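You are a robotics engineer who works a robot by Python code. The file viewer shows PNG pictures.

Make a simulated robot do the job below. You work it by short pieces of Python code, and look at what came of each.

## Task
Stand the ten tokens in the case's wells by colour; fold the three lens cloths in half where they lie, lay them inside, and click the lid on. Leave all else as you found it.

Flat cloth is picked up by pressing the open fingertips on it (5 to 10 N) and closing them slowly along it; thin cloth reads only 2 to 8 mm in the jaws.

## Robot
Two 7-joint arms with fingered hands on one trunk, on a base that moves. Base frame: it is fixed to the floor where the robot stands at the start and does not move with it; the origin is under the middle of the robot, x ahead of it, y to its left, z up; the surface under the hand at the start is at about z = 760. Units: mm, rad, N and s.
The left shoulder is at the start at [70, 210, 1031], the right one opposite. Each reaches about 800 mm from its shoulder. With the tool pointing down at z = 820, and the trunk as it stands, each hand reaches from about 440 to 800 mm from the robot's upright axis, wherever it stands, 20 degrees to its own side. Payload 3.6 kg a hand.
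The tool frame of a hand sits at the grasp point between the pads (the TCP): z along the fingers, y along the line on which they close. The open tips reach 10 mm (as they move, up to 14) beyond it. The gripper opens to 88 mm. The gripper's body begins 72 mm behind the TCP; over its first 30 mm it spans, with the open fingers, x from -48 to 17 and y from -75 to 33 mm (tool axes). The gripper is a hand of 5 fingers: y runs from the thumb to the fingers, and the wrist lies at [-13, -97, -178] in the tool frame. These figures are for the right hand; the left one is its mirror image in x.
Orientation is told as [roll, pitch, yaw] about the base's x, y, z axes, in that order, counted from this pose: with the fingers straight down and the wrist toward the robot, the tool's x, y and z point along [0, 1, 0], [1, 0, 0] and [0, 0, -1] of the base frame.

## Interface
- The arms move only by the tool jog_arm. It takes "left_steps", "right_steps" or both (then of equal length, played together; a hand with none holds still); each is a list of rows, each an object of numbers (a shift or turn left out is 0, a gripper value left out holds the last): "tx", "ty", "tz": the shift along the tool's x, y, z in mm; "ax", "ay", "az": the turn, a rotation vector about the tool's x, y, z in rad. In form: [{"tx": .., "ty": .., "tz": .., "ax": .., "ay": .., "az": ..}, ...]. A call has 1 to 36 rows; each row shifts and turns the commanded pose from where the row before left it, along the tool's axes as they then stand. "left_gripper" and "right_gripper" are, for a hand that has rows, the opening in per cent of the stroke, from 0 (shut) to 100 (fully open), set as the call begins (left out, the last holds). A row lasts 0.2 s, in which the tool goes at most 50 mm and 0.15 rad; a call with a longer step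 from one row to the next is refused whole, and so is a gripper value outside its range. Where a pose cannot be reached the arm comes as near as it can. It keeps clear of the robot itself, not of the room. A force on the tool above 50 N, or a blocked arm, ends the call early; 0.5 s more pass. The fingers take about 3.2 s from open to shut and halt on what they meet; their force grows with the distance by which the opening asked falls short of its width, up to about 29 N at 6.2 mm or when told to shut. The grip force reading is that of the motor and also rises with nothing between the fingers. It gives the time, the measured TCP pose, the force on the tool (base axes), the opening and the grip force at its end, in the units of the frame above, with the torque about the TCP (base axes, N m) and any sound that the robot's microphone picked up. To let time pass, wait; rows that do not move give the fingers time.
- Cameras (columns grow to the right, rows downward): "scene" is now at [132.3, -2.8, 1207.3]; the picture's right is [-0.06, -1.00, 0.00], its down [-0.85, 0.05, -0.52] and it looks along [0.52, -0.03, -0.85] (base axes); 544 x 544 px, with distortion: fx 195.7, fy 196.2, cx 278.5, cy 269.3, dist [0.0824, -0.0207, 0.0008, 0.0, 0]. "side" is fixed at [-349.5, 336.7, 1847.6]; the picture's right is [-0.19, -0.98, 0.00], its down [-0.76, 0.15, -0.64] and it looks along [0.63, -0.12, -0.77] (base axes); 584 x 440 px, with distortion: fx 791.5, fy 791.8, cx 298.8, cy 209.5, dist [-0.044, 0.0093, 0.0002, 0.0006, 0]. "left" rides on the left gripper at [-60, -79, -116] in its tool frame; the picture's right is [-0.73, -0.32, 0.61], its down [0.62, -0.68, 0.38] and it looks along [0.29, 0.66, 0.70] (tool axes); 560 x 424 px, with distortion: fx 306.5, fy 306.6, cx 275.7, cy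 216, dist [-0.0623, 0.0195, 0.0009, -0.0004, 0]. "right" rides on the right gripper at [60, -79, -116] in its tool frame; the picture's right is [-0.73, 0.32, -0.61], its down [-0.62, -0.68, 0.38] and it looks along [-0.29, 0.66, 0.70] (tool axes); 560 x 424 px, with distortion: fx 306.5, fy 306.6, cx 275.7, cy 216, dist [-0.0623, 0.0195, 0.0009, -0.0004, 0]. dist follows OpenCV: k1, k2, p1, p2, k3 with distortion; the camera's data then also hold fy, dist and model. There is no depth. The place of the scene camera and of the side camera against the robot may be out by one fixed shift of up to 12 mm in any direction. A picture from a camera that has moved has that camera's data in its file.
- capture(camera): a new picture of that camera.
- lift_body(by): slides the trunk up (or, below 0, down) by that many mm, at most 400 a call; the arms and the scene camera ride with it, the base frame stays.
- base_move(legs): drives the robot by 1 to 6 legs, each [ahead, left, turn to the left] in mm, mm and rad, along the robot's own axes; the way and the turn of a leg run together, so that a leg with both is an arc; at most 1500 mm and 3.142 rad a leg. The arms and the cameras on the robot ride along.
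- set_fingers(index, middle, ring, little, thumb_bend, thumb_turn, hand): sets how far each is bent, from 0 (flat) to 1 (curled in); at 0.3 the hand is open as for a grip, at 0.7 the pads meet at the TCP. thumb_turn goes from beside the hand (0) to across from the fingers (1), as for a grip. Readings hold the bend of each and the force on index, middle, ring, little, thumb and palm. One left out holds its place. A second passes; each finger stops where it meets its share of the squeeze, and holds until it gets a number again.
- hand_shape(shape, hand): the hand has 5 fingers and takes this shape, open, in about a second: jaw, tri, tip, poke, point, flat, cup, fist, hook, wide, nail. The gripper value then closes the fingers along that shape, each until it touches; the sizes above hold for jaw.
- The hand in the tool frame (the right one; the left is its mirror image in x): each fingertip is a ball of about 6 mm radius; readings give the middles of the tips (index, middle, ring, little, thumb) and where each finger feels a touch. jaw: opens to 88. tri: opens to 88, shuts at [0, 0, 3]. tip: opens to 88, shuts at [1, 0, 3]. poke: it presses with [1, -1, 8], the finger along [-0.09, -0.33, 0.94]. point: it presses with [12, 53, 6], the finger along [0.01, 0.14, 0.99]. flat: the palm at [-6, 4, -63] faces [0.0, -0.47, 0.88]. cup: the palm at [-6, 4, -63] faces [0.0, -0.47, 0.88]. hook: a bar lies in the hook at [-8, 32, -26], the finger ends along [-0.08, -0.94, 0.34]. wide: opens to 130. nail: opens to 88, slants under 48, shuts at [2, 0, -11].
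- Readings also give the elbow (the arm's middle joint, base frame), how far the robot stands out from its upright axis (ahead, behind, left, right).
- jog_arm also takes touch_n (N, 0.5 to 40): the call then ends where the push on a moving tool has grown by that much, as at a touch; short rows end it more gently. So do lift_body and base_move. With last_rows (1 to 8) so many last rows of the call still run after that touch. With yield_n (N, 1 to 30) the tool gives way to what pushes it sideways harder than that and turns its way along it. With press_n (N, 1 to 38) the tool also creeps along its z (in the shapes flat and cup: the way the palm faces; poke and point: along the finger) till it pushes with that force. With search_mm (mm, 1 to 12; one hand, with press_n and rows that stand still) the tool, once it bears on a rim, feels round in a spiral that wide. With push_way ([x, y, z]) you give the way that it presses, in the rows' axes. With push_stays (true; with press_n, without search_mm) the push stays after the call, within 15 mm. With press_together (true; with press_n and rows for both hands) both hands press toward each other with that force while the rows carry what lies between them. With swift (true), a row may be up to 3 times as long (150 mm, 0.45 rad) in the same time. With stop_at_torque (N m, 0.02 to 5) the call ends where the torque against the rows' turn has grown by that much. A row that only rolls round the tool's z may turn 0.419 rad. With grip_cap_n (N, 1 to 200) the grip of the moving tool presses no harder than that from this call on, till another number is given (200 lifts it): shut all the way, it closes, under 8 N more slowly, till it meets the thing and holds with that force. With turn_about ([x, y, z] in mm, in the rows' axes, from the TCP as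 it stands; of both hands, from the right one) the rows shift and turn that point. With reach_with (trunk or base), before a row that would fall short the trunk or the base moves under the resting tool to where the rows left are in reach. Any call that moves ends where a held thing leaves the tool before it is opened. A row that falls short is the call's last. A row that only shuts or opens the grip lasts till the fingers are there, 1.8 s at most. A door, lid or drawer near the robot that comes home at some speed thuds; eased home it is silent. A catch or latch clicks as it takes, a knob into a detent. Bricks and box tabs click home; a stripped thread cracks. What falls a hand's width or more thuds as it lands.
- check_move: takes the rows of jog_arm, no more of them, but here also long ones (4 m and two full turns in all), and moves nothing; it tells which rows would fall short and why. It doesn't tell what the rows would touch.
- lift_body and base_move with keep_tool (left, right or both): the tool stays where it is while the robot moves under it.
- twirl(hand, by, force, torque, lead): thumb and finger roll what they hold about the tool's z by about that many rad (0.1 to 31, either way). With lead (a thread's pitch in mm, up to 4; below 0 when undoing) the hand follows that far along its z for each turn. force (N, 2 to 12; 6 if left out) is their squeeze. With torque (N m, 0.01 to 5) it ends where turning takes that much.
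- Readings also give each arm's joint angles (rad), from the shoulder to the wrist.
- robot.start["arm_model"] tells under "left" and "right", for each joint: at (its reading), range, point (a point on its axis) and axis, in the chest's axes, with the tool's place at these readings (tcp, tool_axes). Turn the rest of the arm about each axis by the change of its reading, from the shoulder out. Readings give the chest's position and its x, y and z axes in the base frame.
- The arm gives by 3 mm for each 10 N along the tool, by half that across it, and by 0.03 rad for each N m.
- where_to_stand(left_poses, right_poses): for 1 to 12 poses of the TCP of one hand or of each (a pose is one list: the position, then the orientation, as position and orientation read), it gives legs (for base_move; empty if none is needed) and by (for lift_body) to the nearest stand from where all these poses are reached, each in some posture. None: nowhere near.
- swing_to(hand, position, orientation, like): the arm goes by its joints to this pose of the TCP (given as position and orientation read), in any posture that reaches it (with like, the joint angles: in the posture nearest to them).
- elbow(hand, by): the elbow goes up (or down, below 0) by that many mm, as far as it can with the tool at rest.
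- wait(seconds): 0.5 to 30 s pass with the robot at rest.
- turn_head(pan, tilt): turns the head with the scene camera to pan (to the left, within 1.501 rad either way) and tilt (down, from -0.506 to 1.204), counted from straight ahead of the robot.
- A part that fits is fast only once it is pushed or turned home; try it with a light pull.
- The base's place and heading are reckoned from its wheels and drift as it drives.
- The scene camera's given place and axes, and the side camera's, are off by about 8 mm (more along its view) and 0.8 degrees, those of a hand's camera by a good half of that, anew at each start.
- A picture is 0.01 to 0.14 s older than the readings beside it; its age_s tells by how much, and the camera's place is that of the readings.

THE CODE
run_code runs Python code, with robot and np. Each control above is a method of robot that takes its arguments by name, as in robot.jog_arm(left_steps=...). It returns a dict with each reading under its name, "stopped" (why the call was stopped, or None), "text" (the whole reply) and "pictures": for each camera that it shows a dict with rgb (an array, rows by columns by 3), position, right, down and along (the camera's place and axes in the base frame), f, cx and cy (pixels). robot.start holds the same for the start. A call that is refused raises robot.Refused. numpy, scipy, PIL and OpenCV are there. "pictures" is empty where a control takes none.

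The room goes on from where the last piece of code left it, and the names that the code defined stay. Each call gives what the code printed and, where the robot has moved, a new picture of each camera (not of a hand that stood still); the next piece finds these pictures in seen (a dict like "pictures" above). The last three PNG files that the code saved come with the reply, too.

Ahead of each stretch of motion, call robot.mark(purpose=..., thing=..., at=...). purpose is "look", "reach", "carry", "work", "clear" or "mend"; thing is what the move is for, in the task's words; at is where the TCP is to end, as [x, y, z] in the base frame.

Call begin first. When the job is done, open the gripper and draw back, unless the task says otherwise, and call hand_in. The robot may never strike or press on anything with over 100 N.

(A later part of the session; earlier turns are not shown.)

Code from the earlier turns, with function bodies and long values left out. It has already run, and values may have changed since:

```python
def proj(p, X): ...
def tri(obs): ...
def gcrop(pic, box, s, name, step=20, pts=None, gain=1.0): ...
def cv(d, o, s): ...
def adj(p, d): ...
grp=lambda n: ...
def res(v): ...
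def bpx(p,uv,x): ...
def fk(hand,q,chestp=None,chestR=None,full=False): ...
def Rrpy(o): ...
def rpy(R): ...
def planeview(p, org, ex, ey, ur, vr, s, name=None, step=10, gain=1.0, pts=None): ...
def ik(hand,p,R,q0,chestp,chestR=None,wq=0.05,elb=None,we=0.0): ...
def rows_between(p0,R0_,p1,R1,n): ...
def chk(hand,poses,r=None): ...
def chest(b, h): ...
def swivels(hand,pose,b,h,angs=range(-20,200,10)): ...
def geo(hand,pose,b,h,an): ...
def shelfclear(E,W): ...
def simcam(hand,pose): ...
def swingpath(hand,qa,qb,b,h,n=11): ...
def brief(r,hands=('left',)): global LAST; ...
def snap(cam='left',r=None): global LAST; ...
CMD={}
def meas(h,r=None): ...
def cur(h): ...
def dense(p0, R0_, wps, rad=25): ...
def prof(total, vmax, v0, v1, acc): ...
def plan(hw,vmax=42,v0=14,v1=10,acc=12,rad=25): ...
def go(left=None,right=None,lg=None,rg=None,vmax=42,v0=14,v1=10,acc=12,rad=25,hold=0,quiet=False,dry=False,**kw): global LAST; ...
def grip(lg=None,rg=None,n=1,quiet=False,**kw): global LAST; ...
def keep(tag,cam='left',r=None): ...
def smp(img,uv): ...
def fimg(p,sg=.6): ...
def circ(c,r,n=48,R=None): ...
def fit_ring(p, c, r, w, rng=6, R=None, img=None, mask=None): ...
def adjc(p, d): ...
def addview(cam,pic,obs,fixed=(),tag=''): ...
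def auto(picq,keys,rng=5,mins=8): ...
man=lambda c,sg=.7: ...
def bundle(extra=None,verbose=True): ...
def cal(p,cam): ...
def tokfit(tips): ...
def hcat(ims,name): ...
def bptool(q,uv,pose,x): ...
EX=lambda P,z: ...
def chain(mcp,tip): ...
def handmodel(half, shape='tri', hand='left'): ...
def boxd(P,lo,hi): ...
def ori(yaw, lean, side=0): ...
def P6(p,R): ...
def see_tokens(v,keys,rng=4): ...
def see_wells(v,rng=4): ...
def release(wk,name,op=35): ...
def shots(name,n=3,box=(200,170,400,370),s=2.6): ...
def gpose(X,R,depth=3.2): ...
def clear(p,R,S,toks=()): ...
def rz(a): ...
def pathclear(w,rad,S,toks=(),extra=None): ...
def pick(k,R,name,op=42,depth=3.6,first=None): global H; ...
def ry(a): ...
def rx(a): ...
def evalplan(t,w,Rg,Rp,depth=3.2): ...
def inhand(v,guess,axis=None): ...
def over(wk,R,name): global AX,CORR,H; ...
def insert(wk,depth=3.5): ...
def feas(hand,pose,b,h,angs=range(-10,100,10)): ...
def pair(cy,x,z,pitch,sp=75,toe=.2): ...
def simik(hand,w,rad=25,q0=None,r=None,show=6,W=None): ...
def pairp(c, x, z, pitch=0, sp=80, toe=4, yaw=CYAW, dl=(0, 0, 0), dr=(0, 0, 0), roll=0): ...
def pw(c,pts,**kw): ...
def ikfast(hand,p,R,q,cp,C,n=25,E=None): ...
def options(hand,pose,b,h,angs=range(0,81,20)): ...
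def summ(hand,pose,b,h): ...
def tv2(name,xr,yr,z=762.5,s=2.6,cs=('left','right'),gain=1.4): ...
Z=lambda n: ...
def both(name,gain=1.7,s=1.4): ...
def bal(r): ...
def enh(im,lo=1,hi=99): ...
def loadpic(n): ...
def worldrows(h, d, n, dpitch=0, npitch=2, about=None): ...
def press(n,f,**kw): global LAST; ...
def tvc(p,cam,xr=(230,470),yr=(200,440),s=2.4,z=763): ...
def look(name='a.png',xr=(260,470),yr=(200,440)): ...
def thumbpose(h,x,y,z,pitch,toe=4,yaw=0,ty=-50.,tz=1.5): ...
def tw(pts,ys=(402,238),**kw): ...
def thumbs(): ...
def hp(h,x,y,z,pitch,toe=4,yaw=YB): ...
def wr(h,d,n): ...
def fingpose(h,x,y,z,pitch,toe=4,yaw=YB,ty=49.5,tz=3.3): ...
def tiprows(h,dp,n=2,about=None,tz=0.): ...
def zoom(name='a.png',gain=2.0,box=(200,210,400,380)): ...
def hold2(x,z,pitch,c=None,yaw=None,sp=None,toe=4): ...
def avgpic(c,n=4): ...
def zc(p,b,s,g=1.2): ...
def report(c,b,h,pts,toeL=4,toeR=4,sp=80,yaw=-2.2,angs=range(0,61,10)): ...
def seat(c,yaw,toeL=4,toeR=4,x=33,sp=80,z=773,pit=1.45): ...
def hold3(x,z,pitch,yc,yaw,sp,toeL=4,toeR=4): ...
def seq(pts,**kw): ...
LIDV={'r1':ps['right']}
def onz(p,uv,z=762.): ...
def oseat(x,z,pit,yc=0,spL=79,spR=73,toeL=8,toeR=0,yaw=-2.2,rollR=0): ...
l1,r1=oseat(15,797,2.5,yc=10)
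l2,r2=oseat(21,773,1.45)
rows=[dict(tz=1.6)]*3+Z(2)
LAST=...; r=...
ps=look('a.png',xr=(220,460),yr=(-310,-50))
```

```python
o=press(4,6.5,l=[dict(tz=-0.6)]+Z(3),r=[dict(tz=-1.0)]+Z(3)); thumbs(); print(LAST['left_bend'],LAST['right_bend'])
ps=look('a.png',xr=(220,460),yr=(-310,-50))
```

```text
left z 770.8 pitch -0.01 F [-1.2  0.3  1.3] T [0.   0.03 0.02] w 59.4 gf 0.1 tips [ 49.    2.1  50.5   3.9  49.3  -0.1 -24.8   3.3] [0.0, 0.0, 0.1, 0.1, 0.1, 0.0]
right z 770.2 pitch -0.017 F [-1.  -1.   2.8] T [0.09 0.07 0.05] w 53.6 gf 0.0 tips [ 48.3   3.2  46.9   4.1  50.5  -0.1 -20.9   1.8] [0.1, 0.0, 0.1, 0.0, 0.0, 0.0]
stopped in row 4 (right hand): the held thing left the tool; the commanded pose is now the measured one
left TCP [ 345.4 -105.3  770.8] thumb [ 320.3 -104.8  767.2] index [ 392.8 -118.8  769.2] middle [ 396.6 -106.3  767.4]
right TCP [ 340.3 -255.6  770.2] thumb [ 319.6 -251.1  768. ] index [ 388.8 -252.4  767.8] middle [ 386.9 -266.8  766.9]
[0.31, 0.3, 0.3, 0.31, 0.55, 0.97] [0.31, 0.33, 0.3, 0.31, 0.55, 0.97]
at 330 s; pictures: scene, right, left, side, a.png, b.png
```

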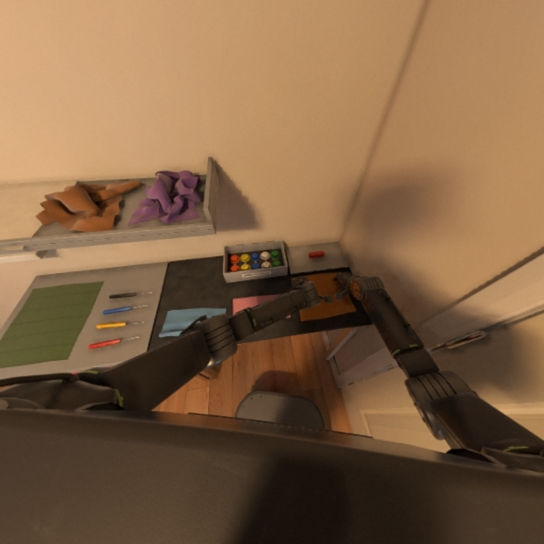

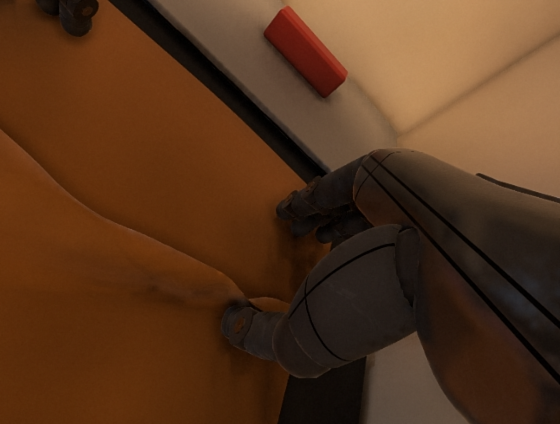

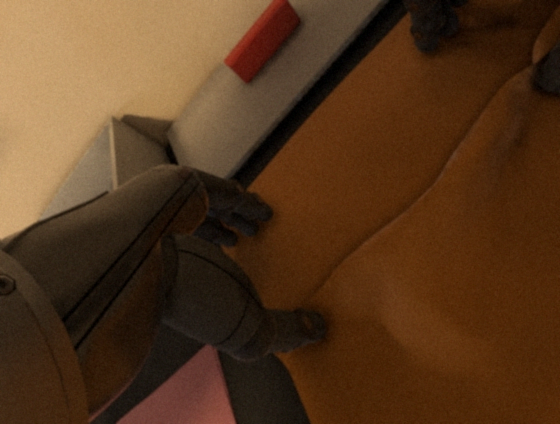

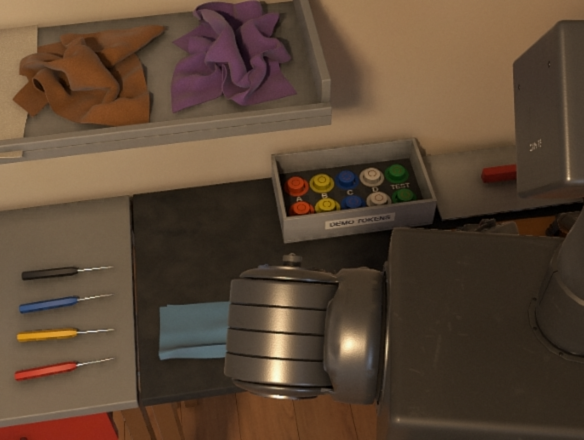

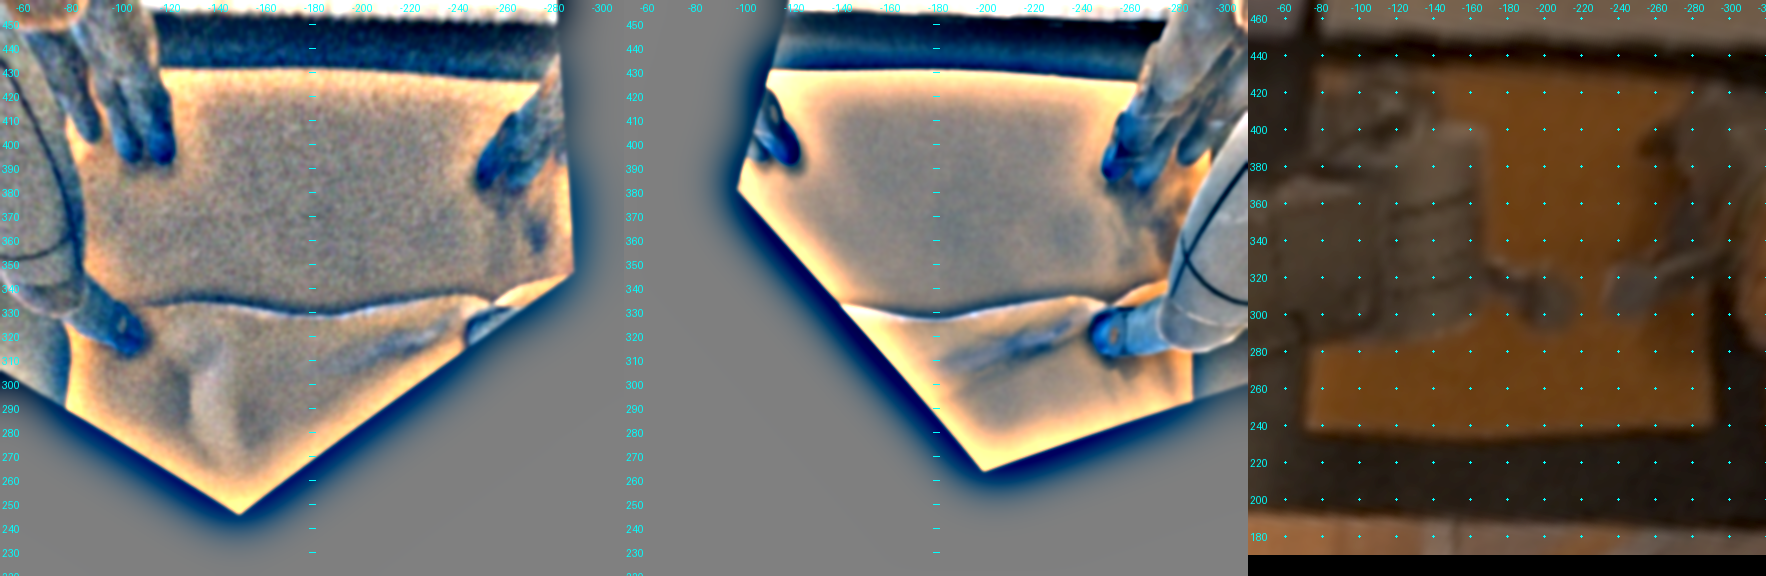

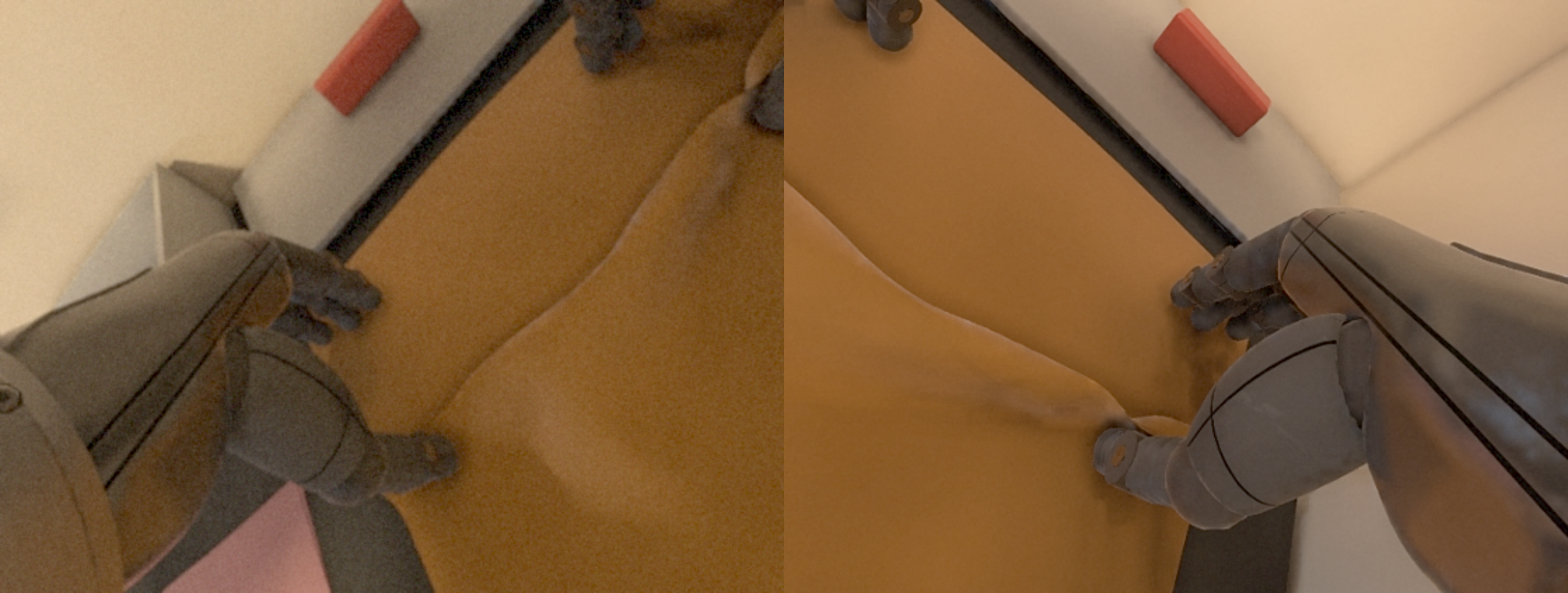

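```python
o=press(3,5.,l=tiprows('left',-0.075,n=3,tz=1.0)+Z(2),r=tiprows('right',-0.07,n=3,tz=1.2)+Z(2)); thumbs()
for h in ('left','right'):
    r=robot.set_fingers(hand=h,index=0.7,middle=0.7,ring=0.7,little=0.7); LAST=r
bal(r); thumbs()
ps=look('a.png',xr=(220,460),yr=(-310,-50))
```

```text
left z 771.6 pitch -0.035 F [-0.7  0.5  1.6] T [-0.01  0.07 -0.02] w 58.0 gf 0.0 tips [ 49.    2.1  50.5   3.9  49.3  -0.1 -24.3   2.6] [0.0, 0.1, 0.0, 0.0, 0.0, 0.1]
right z 770.8 pitch -0.044 F [-1.4 -0.8  3.5] T [0.05 0.1  0.06] w 52.9 gf 0.1 tips [ 48.3   3.2  46.9   4.1  50.5  -0.1 -20.2   2. ] [0.1, 0.0, 0.1, 0.0, 0.0, 0.1]
stopped in row 3 (right hand): the held thing left the tool; the commanded pose is now the measured one
left TCP [ 344.9 -105.9  771.6] thumb [ 320.4 -105.5  768.1] index [ 392.3 -119.4  771.2] middle [ 396.2 -106.9  769.5]
right TCP [ 339.6 -255.8  770.8] thumb [ 319.7 -249.8  767.9] index [ 388.2 -252.7  769.7] middle [ 386.2 -267.1  768.8]
left z 771.5 pitch -0.038 F [ 1.5 -0.4  1.6] T [-0.03  0.   -0.03] w 10.8 gf 0.1 tips [  5.2   3.4   8.4   4.9   6.1   1.  -21.8   3. ] [0.0, 0.0, 0.1, 0.0, 0.0, 0.0]
right z 772.2 pitch -0.052 F [ 2.7 -0.6  4.5] T [ 0.04 -0.09  0.09] w 13.0 gf 0.1 tips [  8.9   3.2  22.5   6.1  10.9   1.5 -17.8   3. ] [0.0, 0.1, 0.0, 0.0, 0.0, 0.0]
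left TCP [ 345.6 -105.8  771.5] thumb [ 323.5 -106.3  767.7] index [ 350.  -111.5  768.3] middle [355.6 -98.8 766.9]
right TCP [ 341.2 -255.8  772.2] thumb [ 323.8 -250.4  768.3] index [ 350.4 -251.3  769.4] middle [ 363.6 -266.9  767.3]
at 334 s; pictures: scene, right, left, side, a.png, b.png
```

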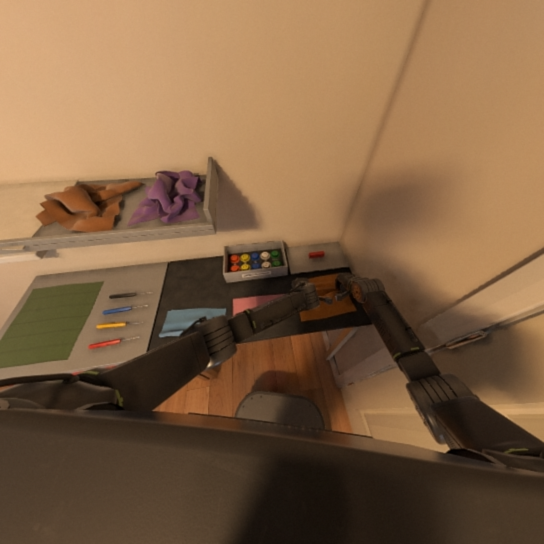

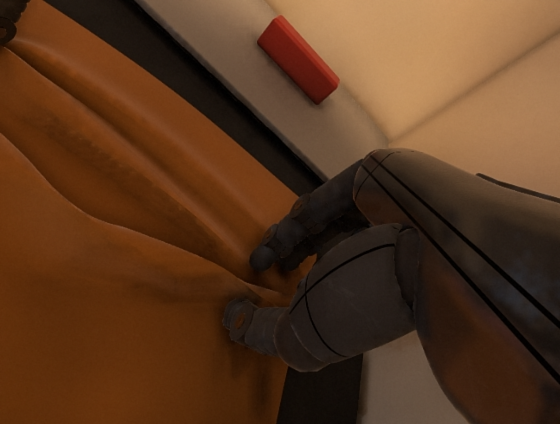

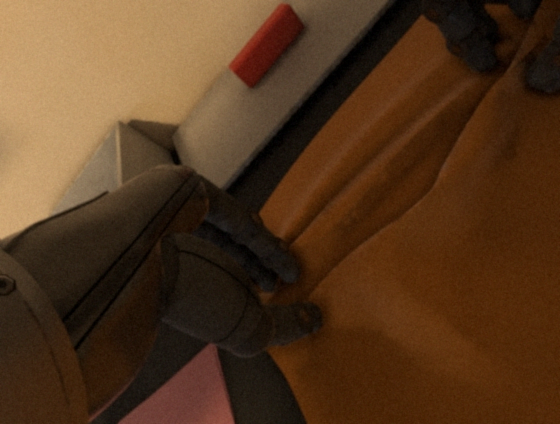

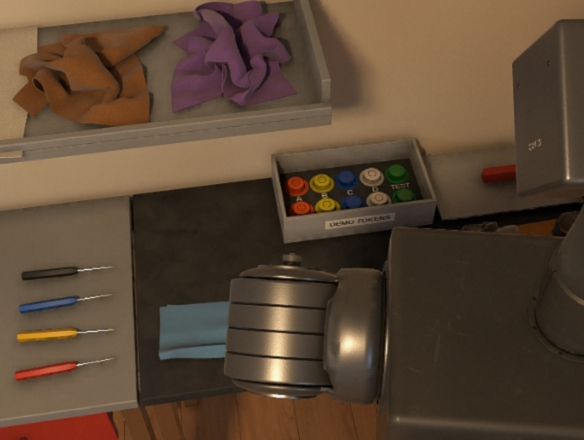

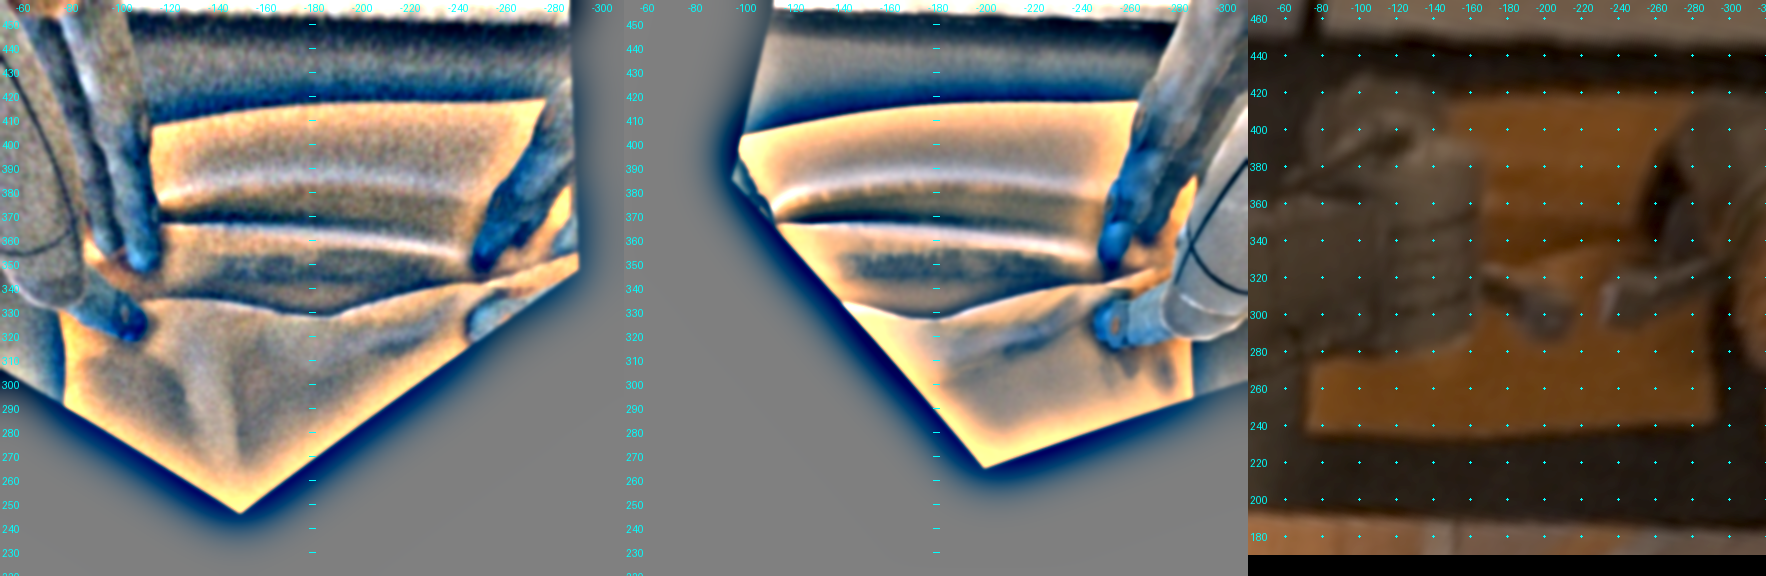

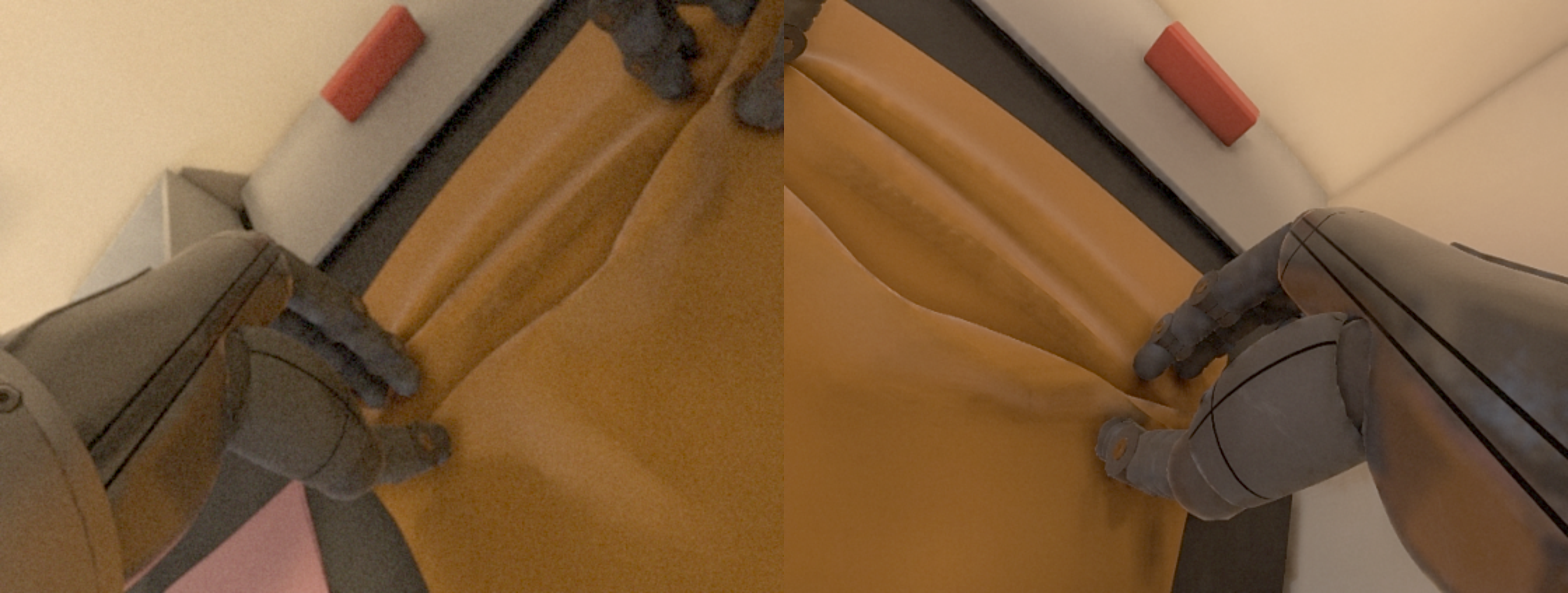

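```python
zoom('a.png',box=(200,200,400,370))
P={c:avgpic(c,6) for c in ('left','right')}
hcat([zc(P['right'],(0,0,130,150),5.5),zc(P['left'],(400,0,560,150),5.5)],'b.png')
```

```text
at 335 s; pictures: a.png, b.png
```

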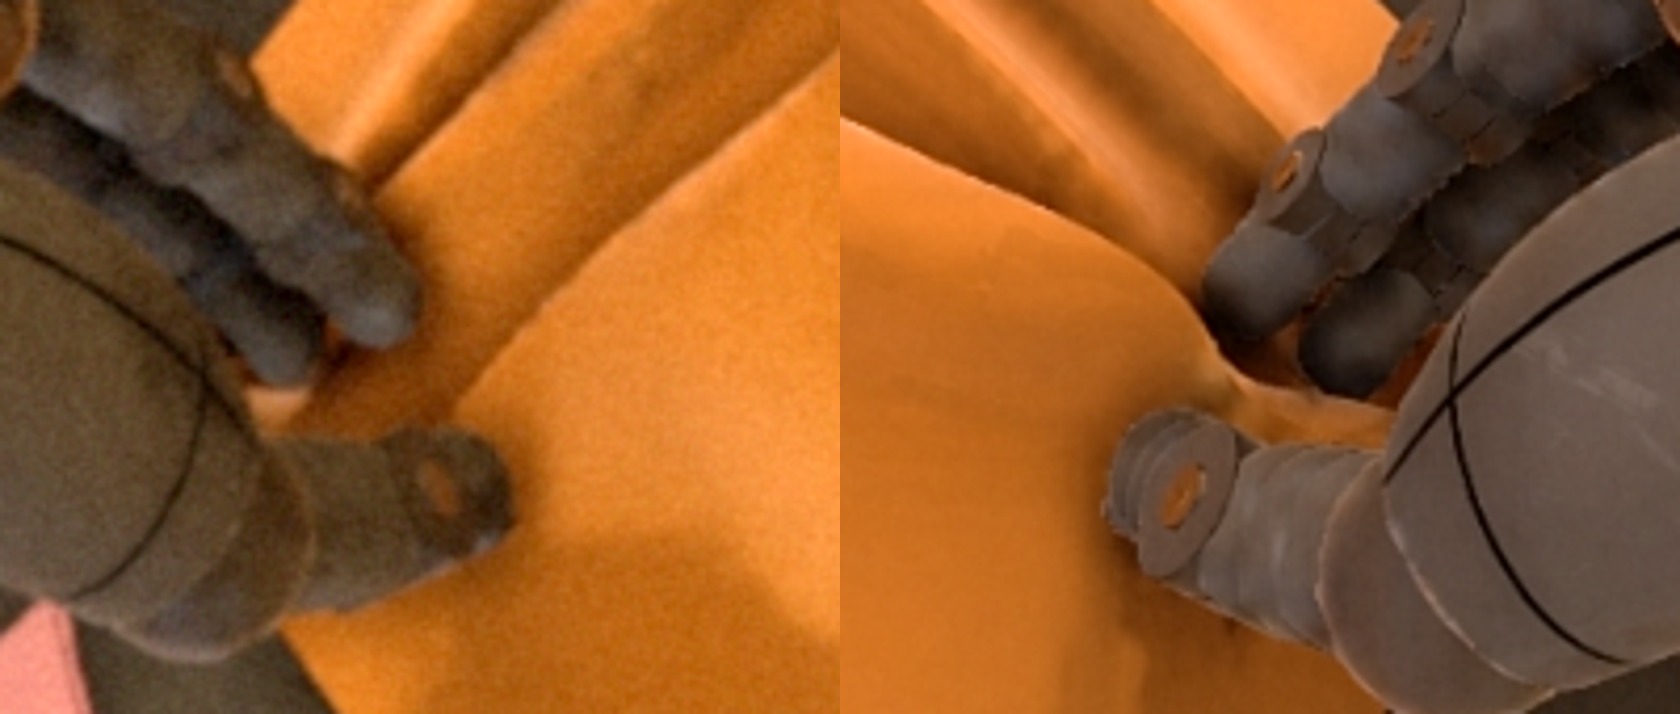

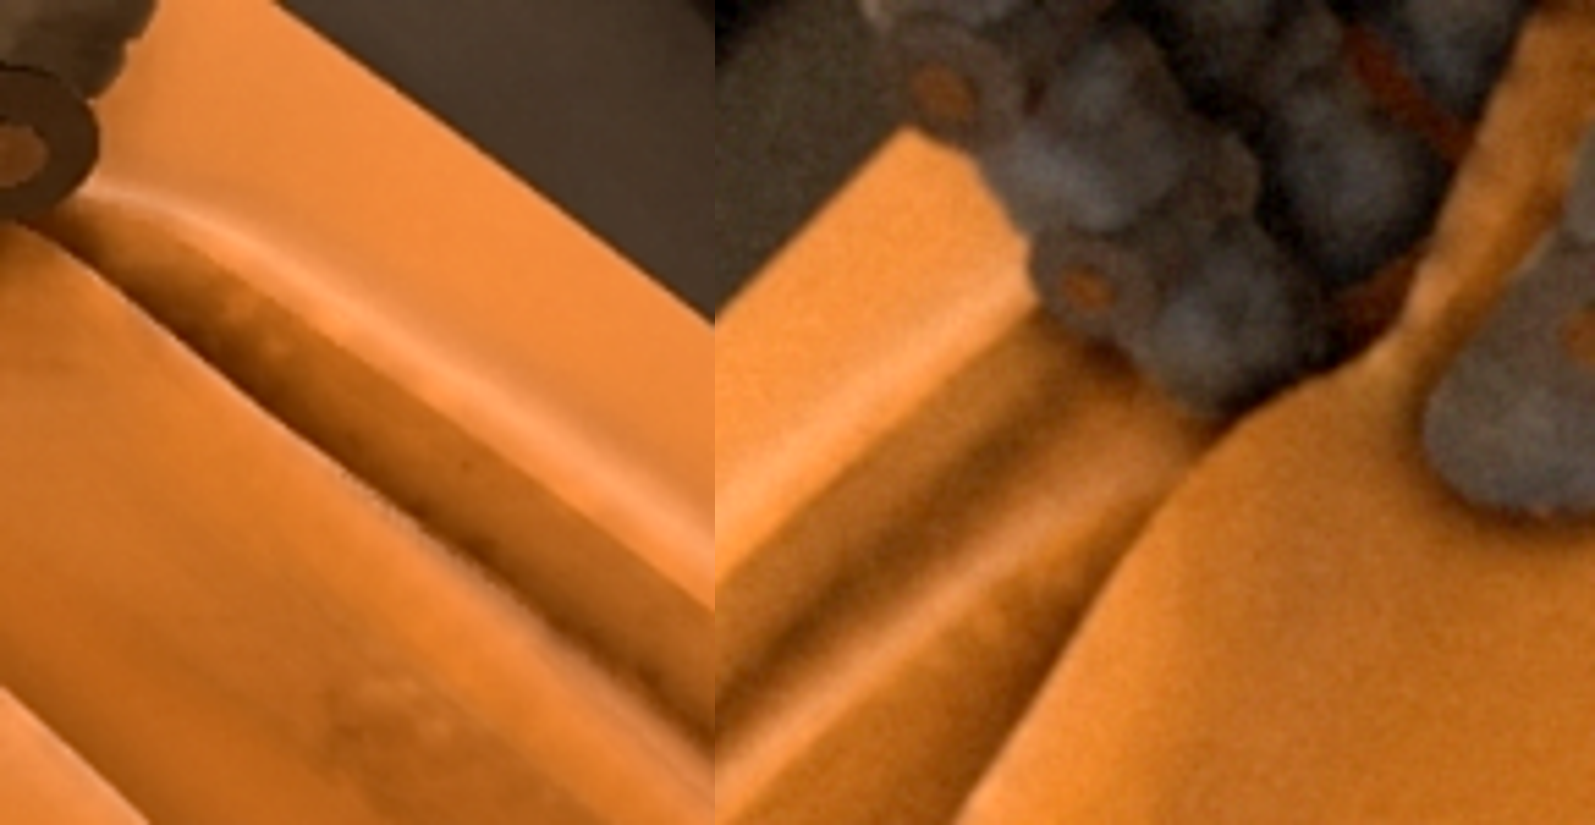

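```python
robot.mark(purpose='mend',thing='orange lens cloth',at=[341.,-256.,772.])
r=robot.set_fingers(hand='left',middle=0.44,ring=0.44,little=0.44); LAST=r
r=robot.set_fingers(hand='right',middle=0.45,ring=0.45,little=0.45); LAST=r
bal(r); thumbs()
ps=look('a.png',xr=(220,460),yr=(-310,-50))
```

```text
left z 771.5 pitch -0.037 F [0.4 0.2 1.7] T [-0.04  0.04 -0.01] w 11.9 gf 0.0 tips [  5.2   3.4  34.7   2.9  35.   -1.  -21.8   3. ] [0.0, 0.0, 0.1, 0.1, 0.1, 0.0]
right z 770.7 pitch -0.045 F [ 0.1 -0.7  1.7] T [0.1  0.04 0.06] w 9.0 gf 0.1 tips [  6.1   3.3  32.5   3.7  34.2  -0.4 -17.8   3. ] [0.0, 0.1, 0.0, 0.0, 0.1, 0.0]
left TCP [ 345.2 -105.8  771.5] thumb [ 323.1 -106.3  767.7] index [ 349.6 -111.5  768.3] middle [ 381.  -103.4  769.9]
right TCP [ 339.7 -256.1  770.7] thumb [ 322.3 -250.7  766.9] index [ 346.2 -250.9  767.7] middle [ 371.9 -266.5  768.5]
at 338 s; pictures: scene, side, a.png, b.png
```

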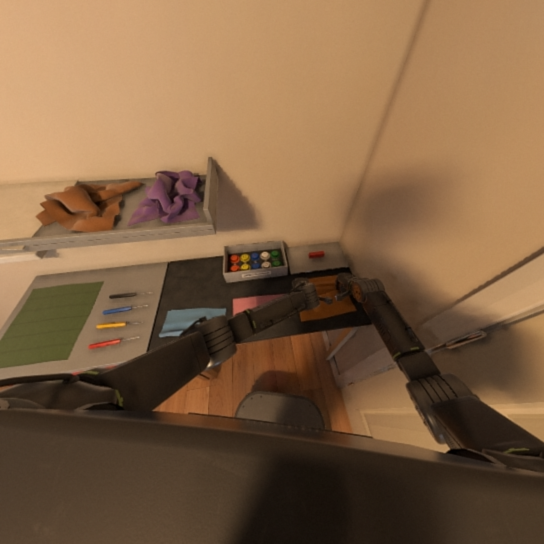

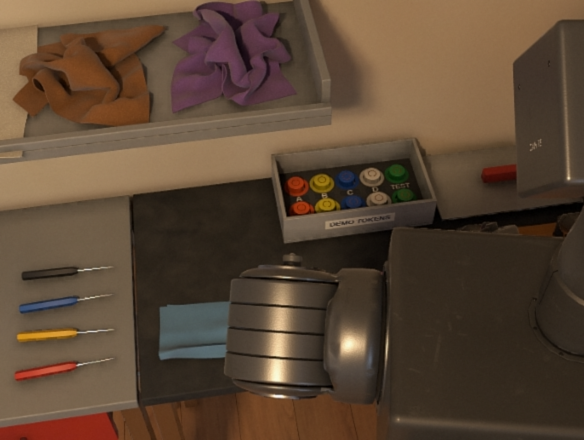

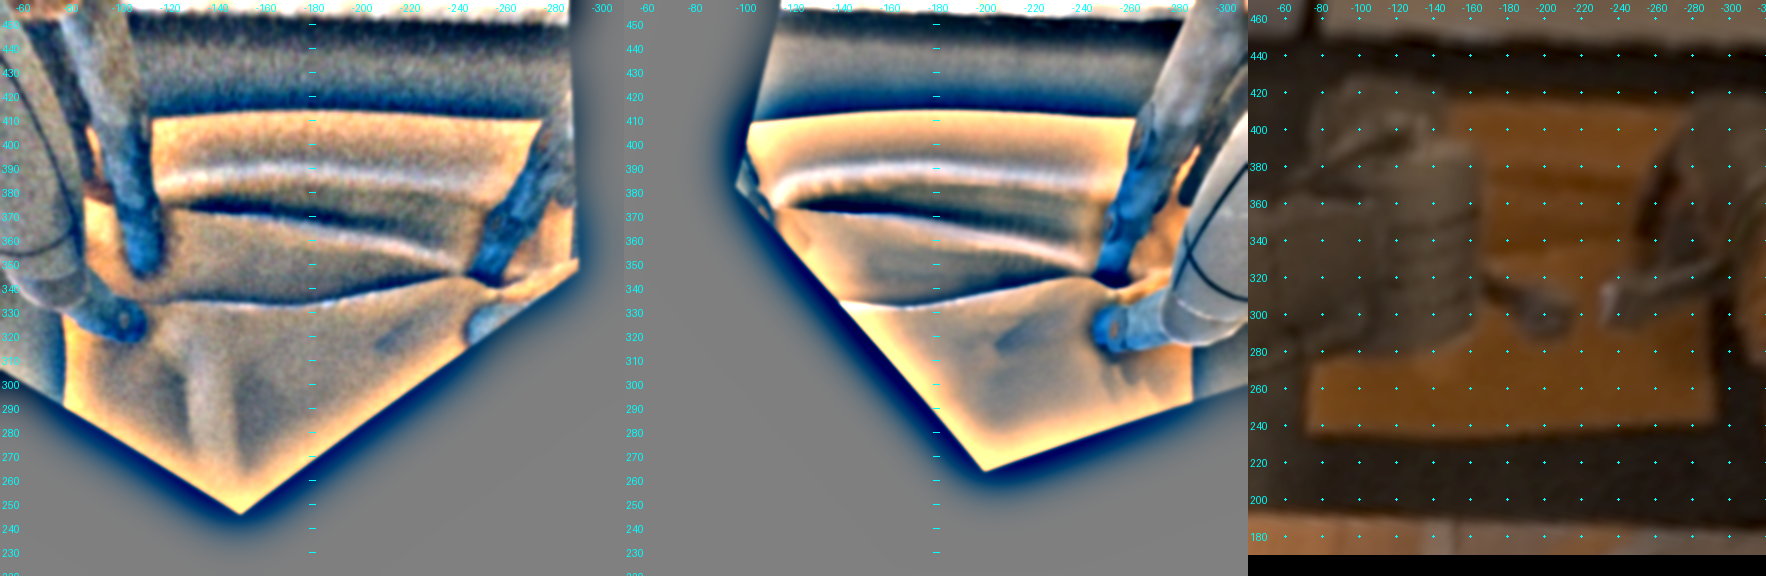

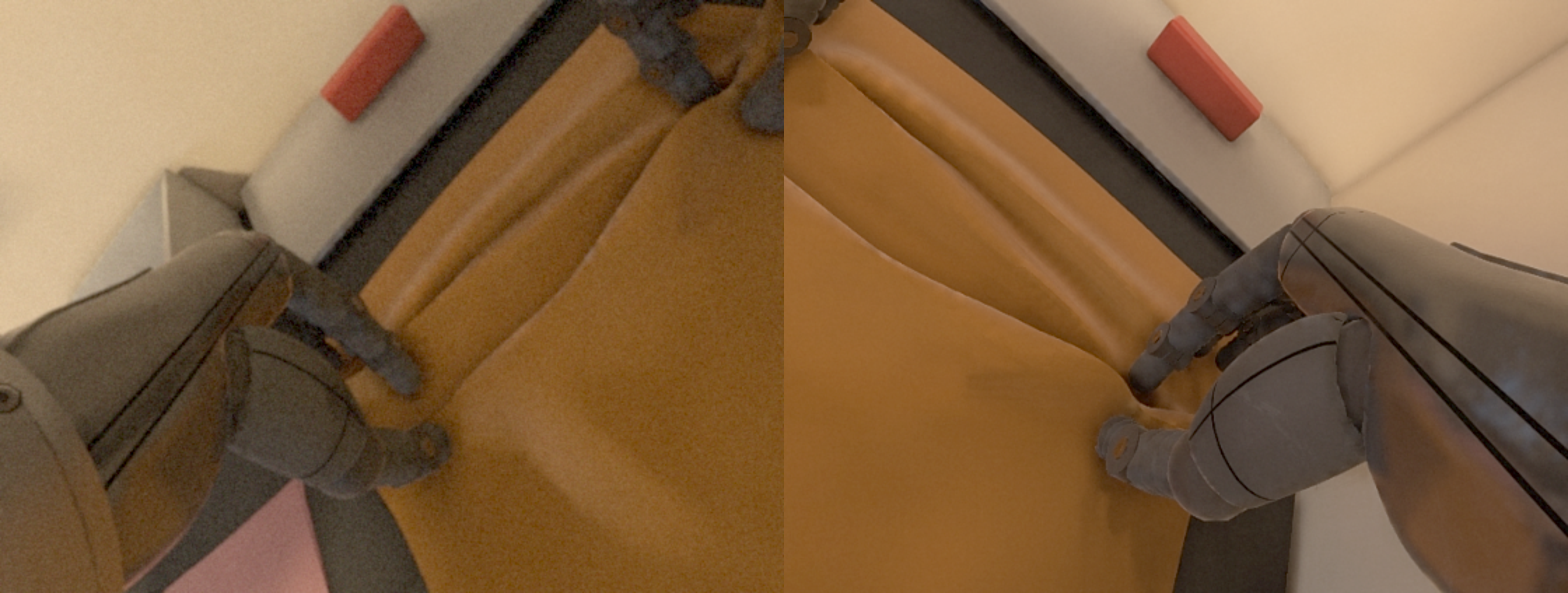

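```python
P={c:avgpic(c,10) for c in ('left','right')}
hcat([zc(P['left'],(235,240,375,360),6.5),zc(P['right'],(195,240,335,360),6.5)],'a.png')
```

```text
at 338 s; pictures: a.png
```

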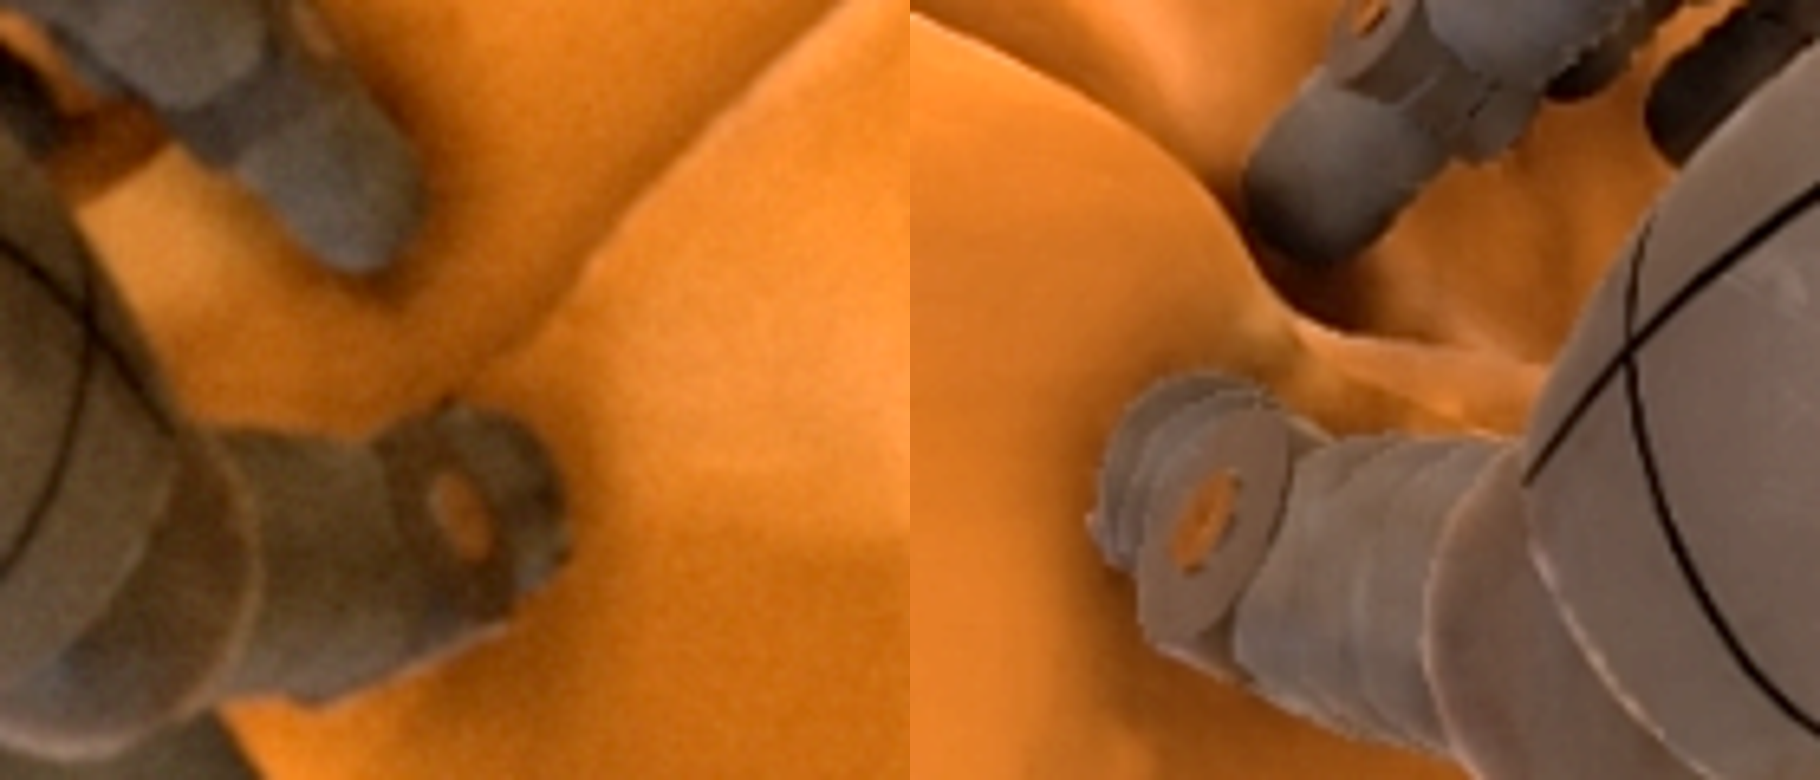

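```python
r=robot.jog_arm(left_steps=[dict(tz=1.0)]+Z(2),press_n=5.); LAST=r; CMD.clear(); bal(r)
if not r['stopped']:
    r=robot.set_fingers(hand='left',index=0.62,thumb_bend=0.50); LAST=r; bal(r); thumbs()
    P={c:avgpic(c,10) for c in ('left','right')}
    hcat([zc(P['left'],(215,220,375,380),5.5),zc(P['left'],(0,0,560,424),1.6)],'a.png')
```

```text
left z 771.4 pitch -0.035 F [0.5 0.9 4.4] T [-0.04  0.11 -0.03] w 11.5 gf 0.1 tips [  5.2   3.4  34.7   2.9  35.   -1.  -21.8   3. ] [0.0, 0.0, 0.0, 0.0, 0.0, 0.0]
right z 770.7 pitch -0.045 F [ 0.3 -0.7  1.6] T [0.09 0.05 0.07] w 9.0 gf 0.1 tips [  6.1   3.3  32.5   3.7  34.2  -0.4 -17.8   3. ] [0.0, 0.0, 0.0, 0.0, 0.0, 0.0]
left z 771.1 pitch -0.037 F [ 2.6 -0.7  3.9] T [-0.02  0.08  0.02] w 23.0 gf 0.0 tips [ 14.    2.8  34.7   2.9  35.   -1.  -23.2   1.1] [0.0, 0.1, 0.0, 0.0, 0.0, 0.1]
right z 770.7 pitch -0.045 F [ 0.2 -0.4  2. ] T [0.07 0.05 0.05] w 9.4 gf 0.1 tips [  6.1   3.3  32.5   3.7  34.2  -0.4 -17.8   3. ] [0.0, 0.0, 0.1, 0.0, 0.0, 0.1]
left TCP [ 346.3 -106.3  771.1] thumb [ 322.9 -105.4  769.1] index [ 359.2 -113.9  768.8] middle [ 382.1 -103.8  769.5]
right TCP [ 339.8 -256.1  770.7] thumb [ 322.4 -250.7  766.9] index [ 346.3 -250.9  767.7] middle [ 372.  -266.5  768.5]
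at 339 s; pictures: scene, left, side, a.png
```

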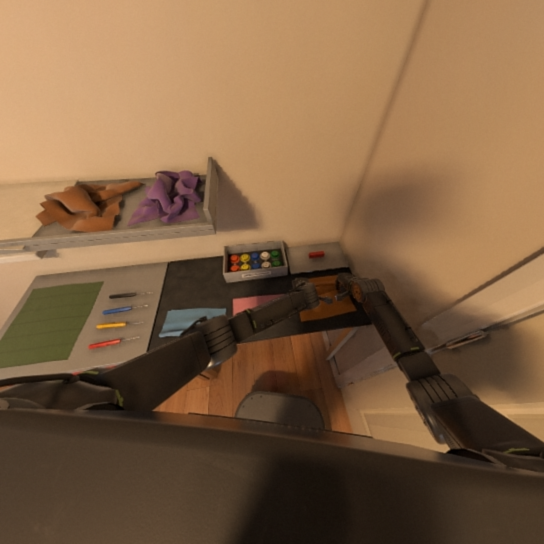

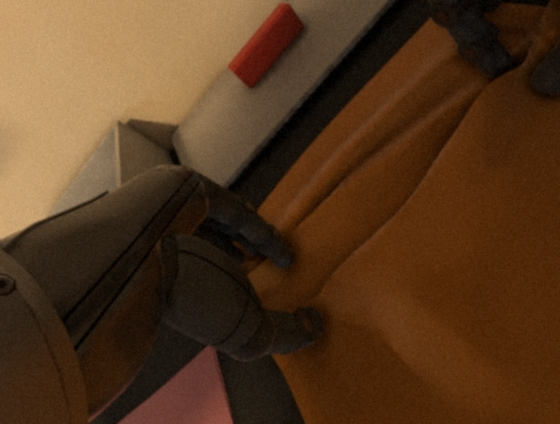

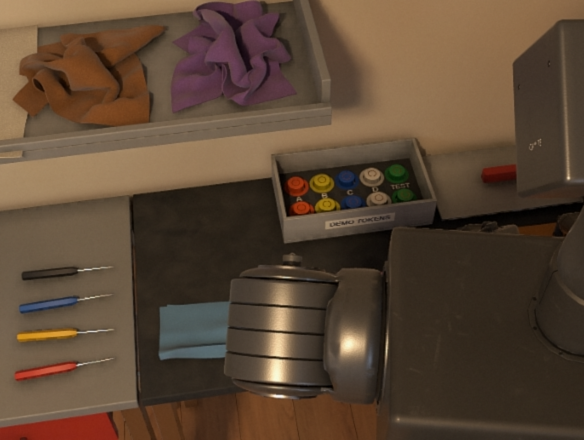

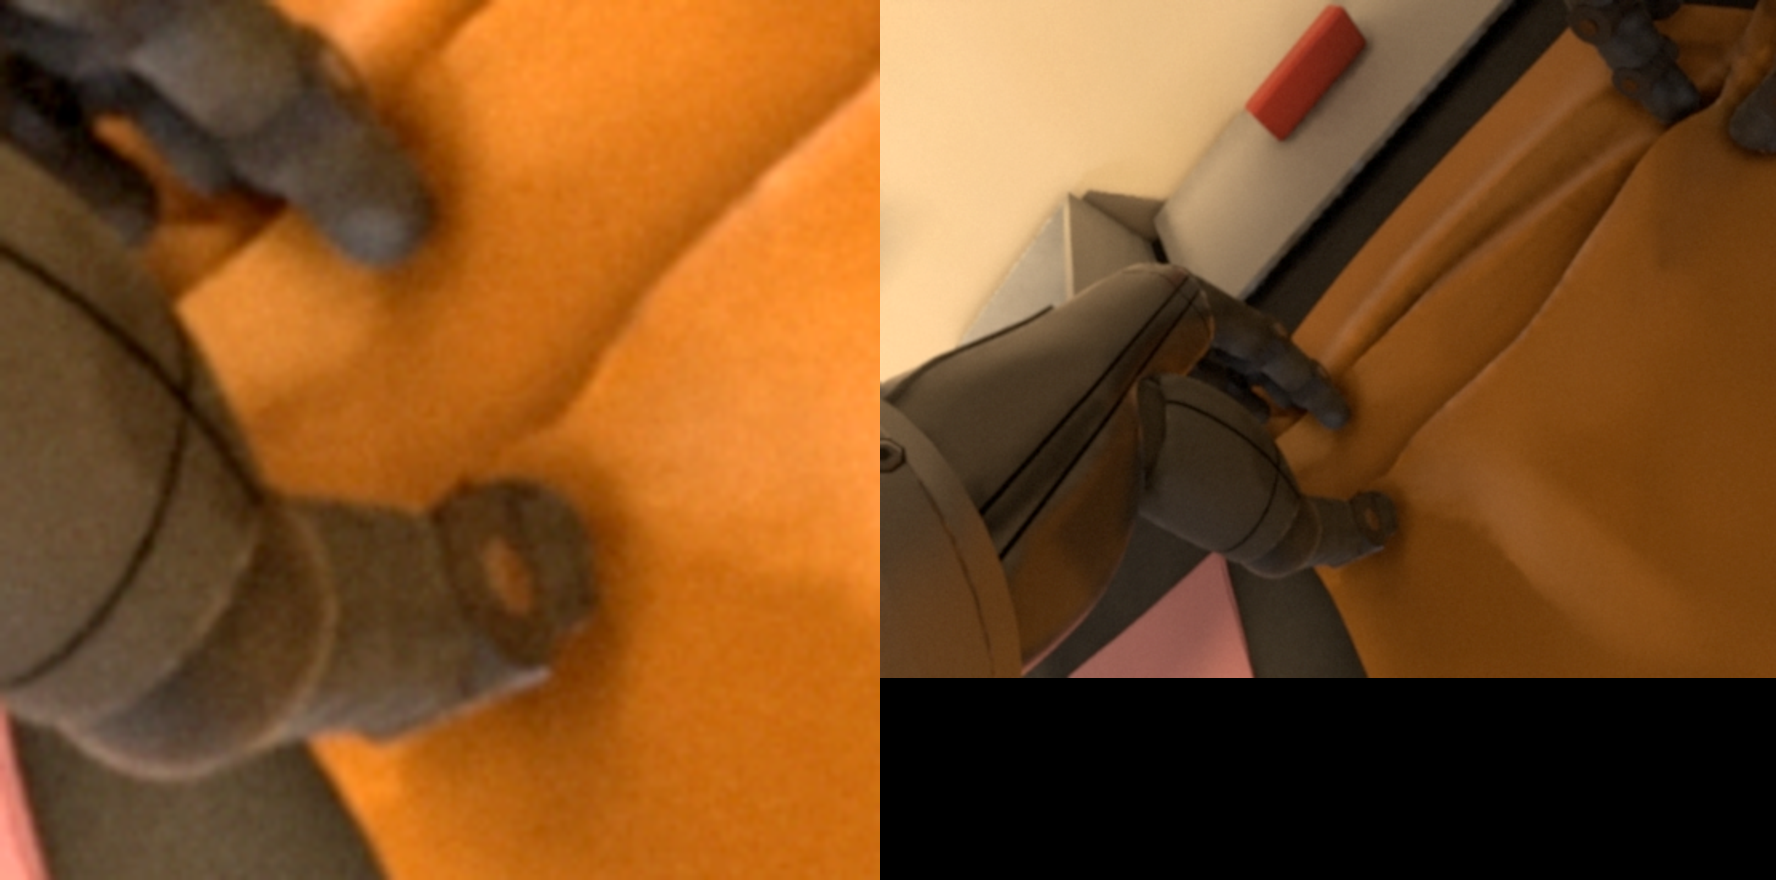

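```python
r=robot.jog_arm(left_steps=[dict(ty=-3.7)]*3+Z(2),press_n=3.5); LAST=r; CMD.clear(); bal(r); thumbs()
P={c:avgpic(c,10) for c in ('left','right')}
hcat([zc(P['left'],(215,220,375,380),5.5),zc(P['left'],(0,0,560,424),1.6)],'a.png')
```

```text
left z 771.1 pitch -0.038 F [ 3.4 -0.5  3.5] T [-0.02  0.12 -0.02] w 23.4 gf 0.0 tips [ 14.    2.8  34.7   2.9  35.   -1.  -23.2   1.1] [0.0, 0.0, 0.0, 0.0, 0.0, 0.1]
right z 770.7 pitch -0.045 F [ 0.2 -0.6  2.2] T [0.09 0.08 0.06] w 9.4 gf 0.0 tips [  6.1   3.3  32.5   3.7  34.2  -0.4 -17.8   3. ] [0.0, 0.1, 0.0, 0.0, 0.0, 0.1]
left TCP [ 335.3 -104.1  771.1] thumb [ 311.9 -103.2  769.1] index [ 348.2 -111.8  768.8] middle [ 371.1 -101.6  769.5]
right TCP [ 339.8 -256.1  770.7] thumb [ 322.4 -250.7  766.9] index [ 346.3 -250.9  767.7] middle [ 372.  -266.5  768.5]
at 341 s; pictures: scene, left, side, a.png
```

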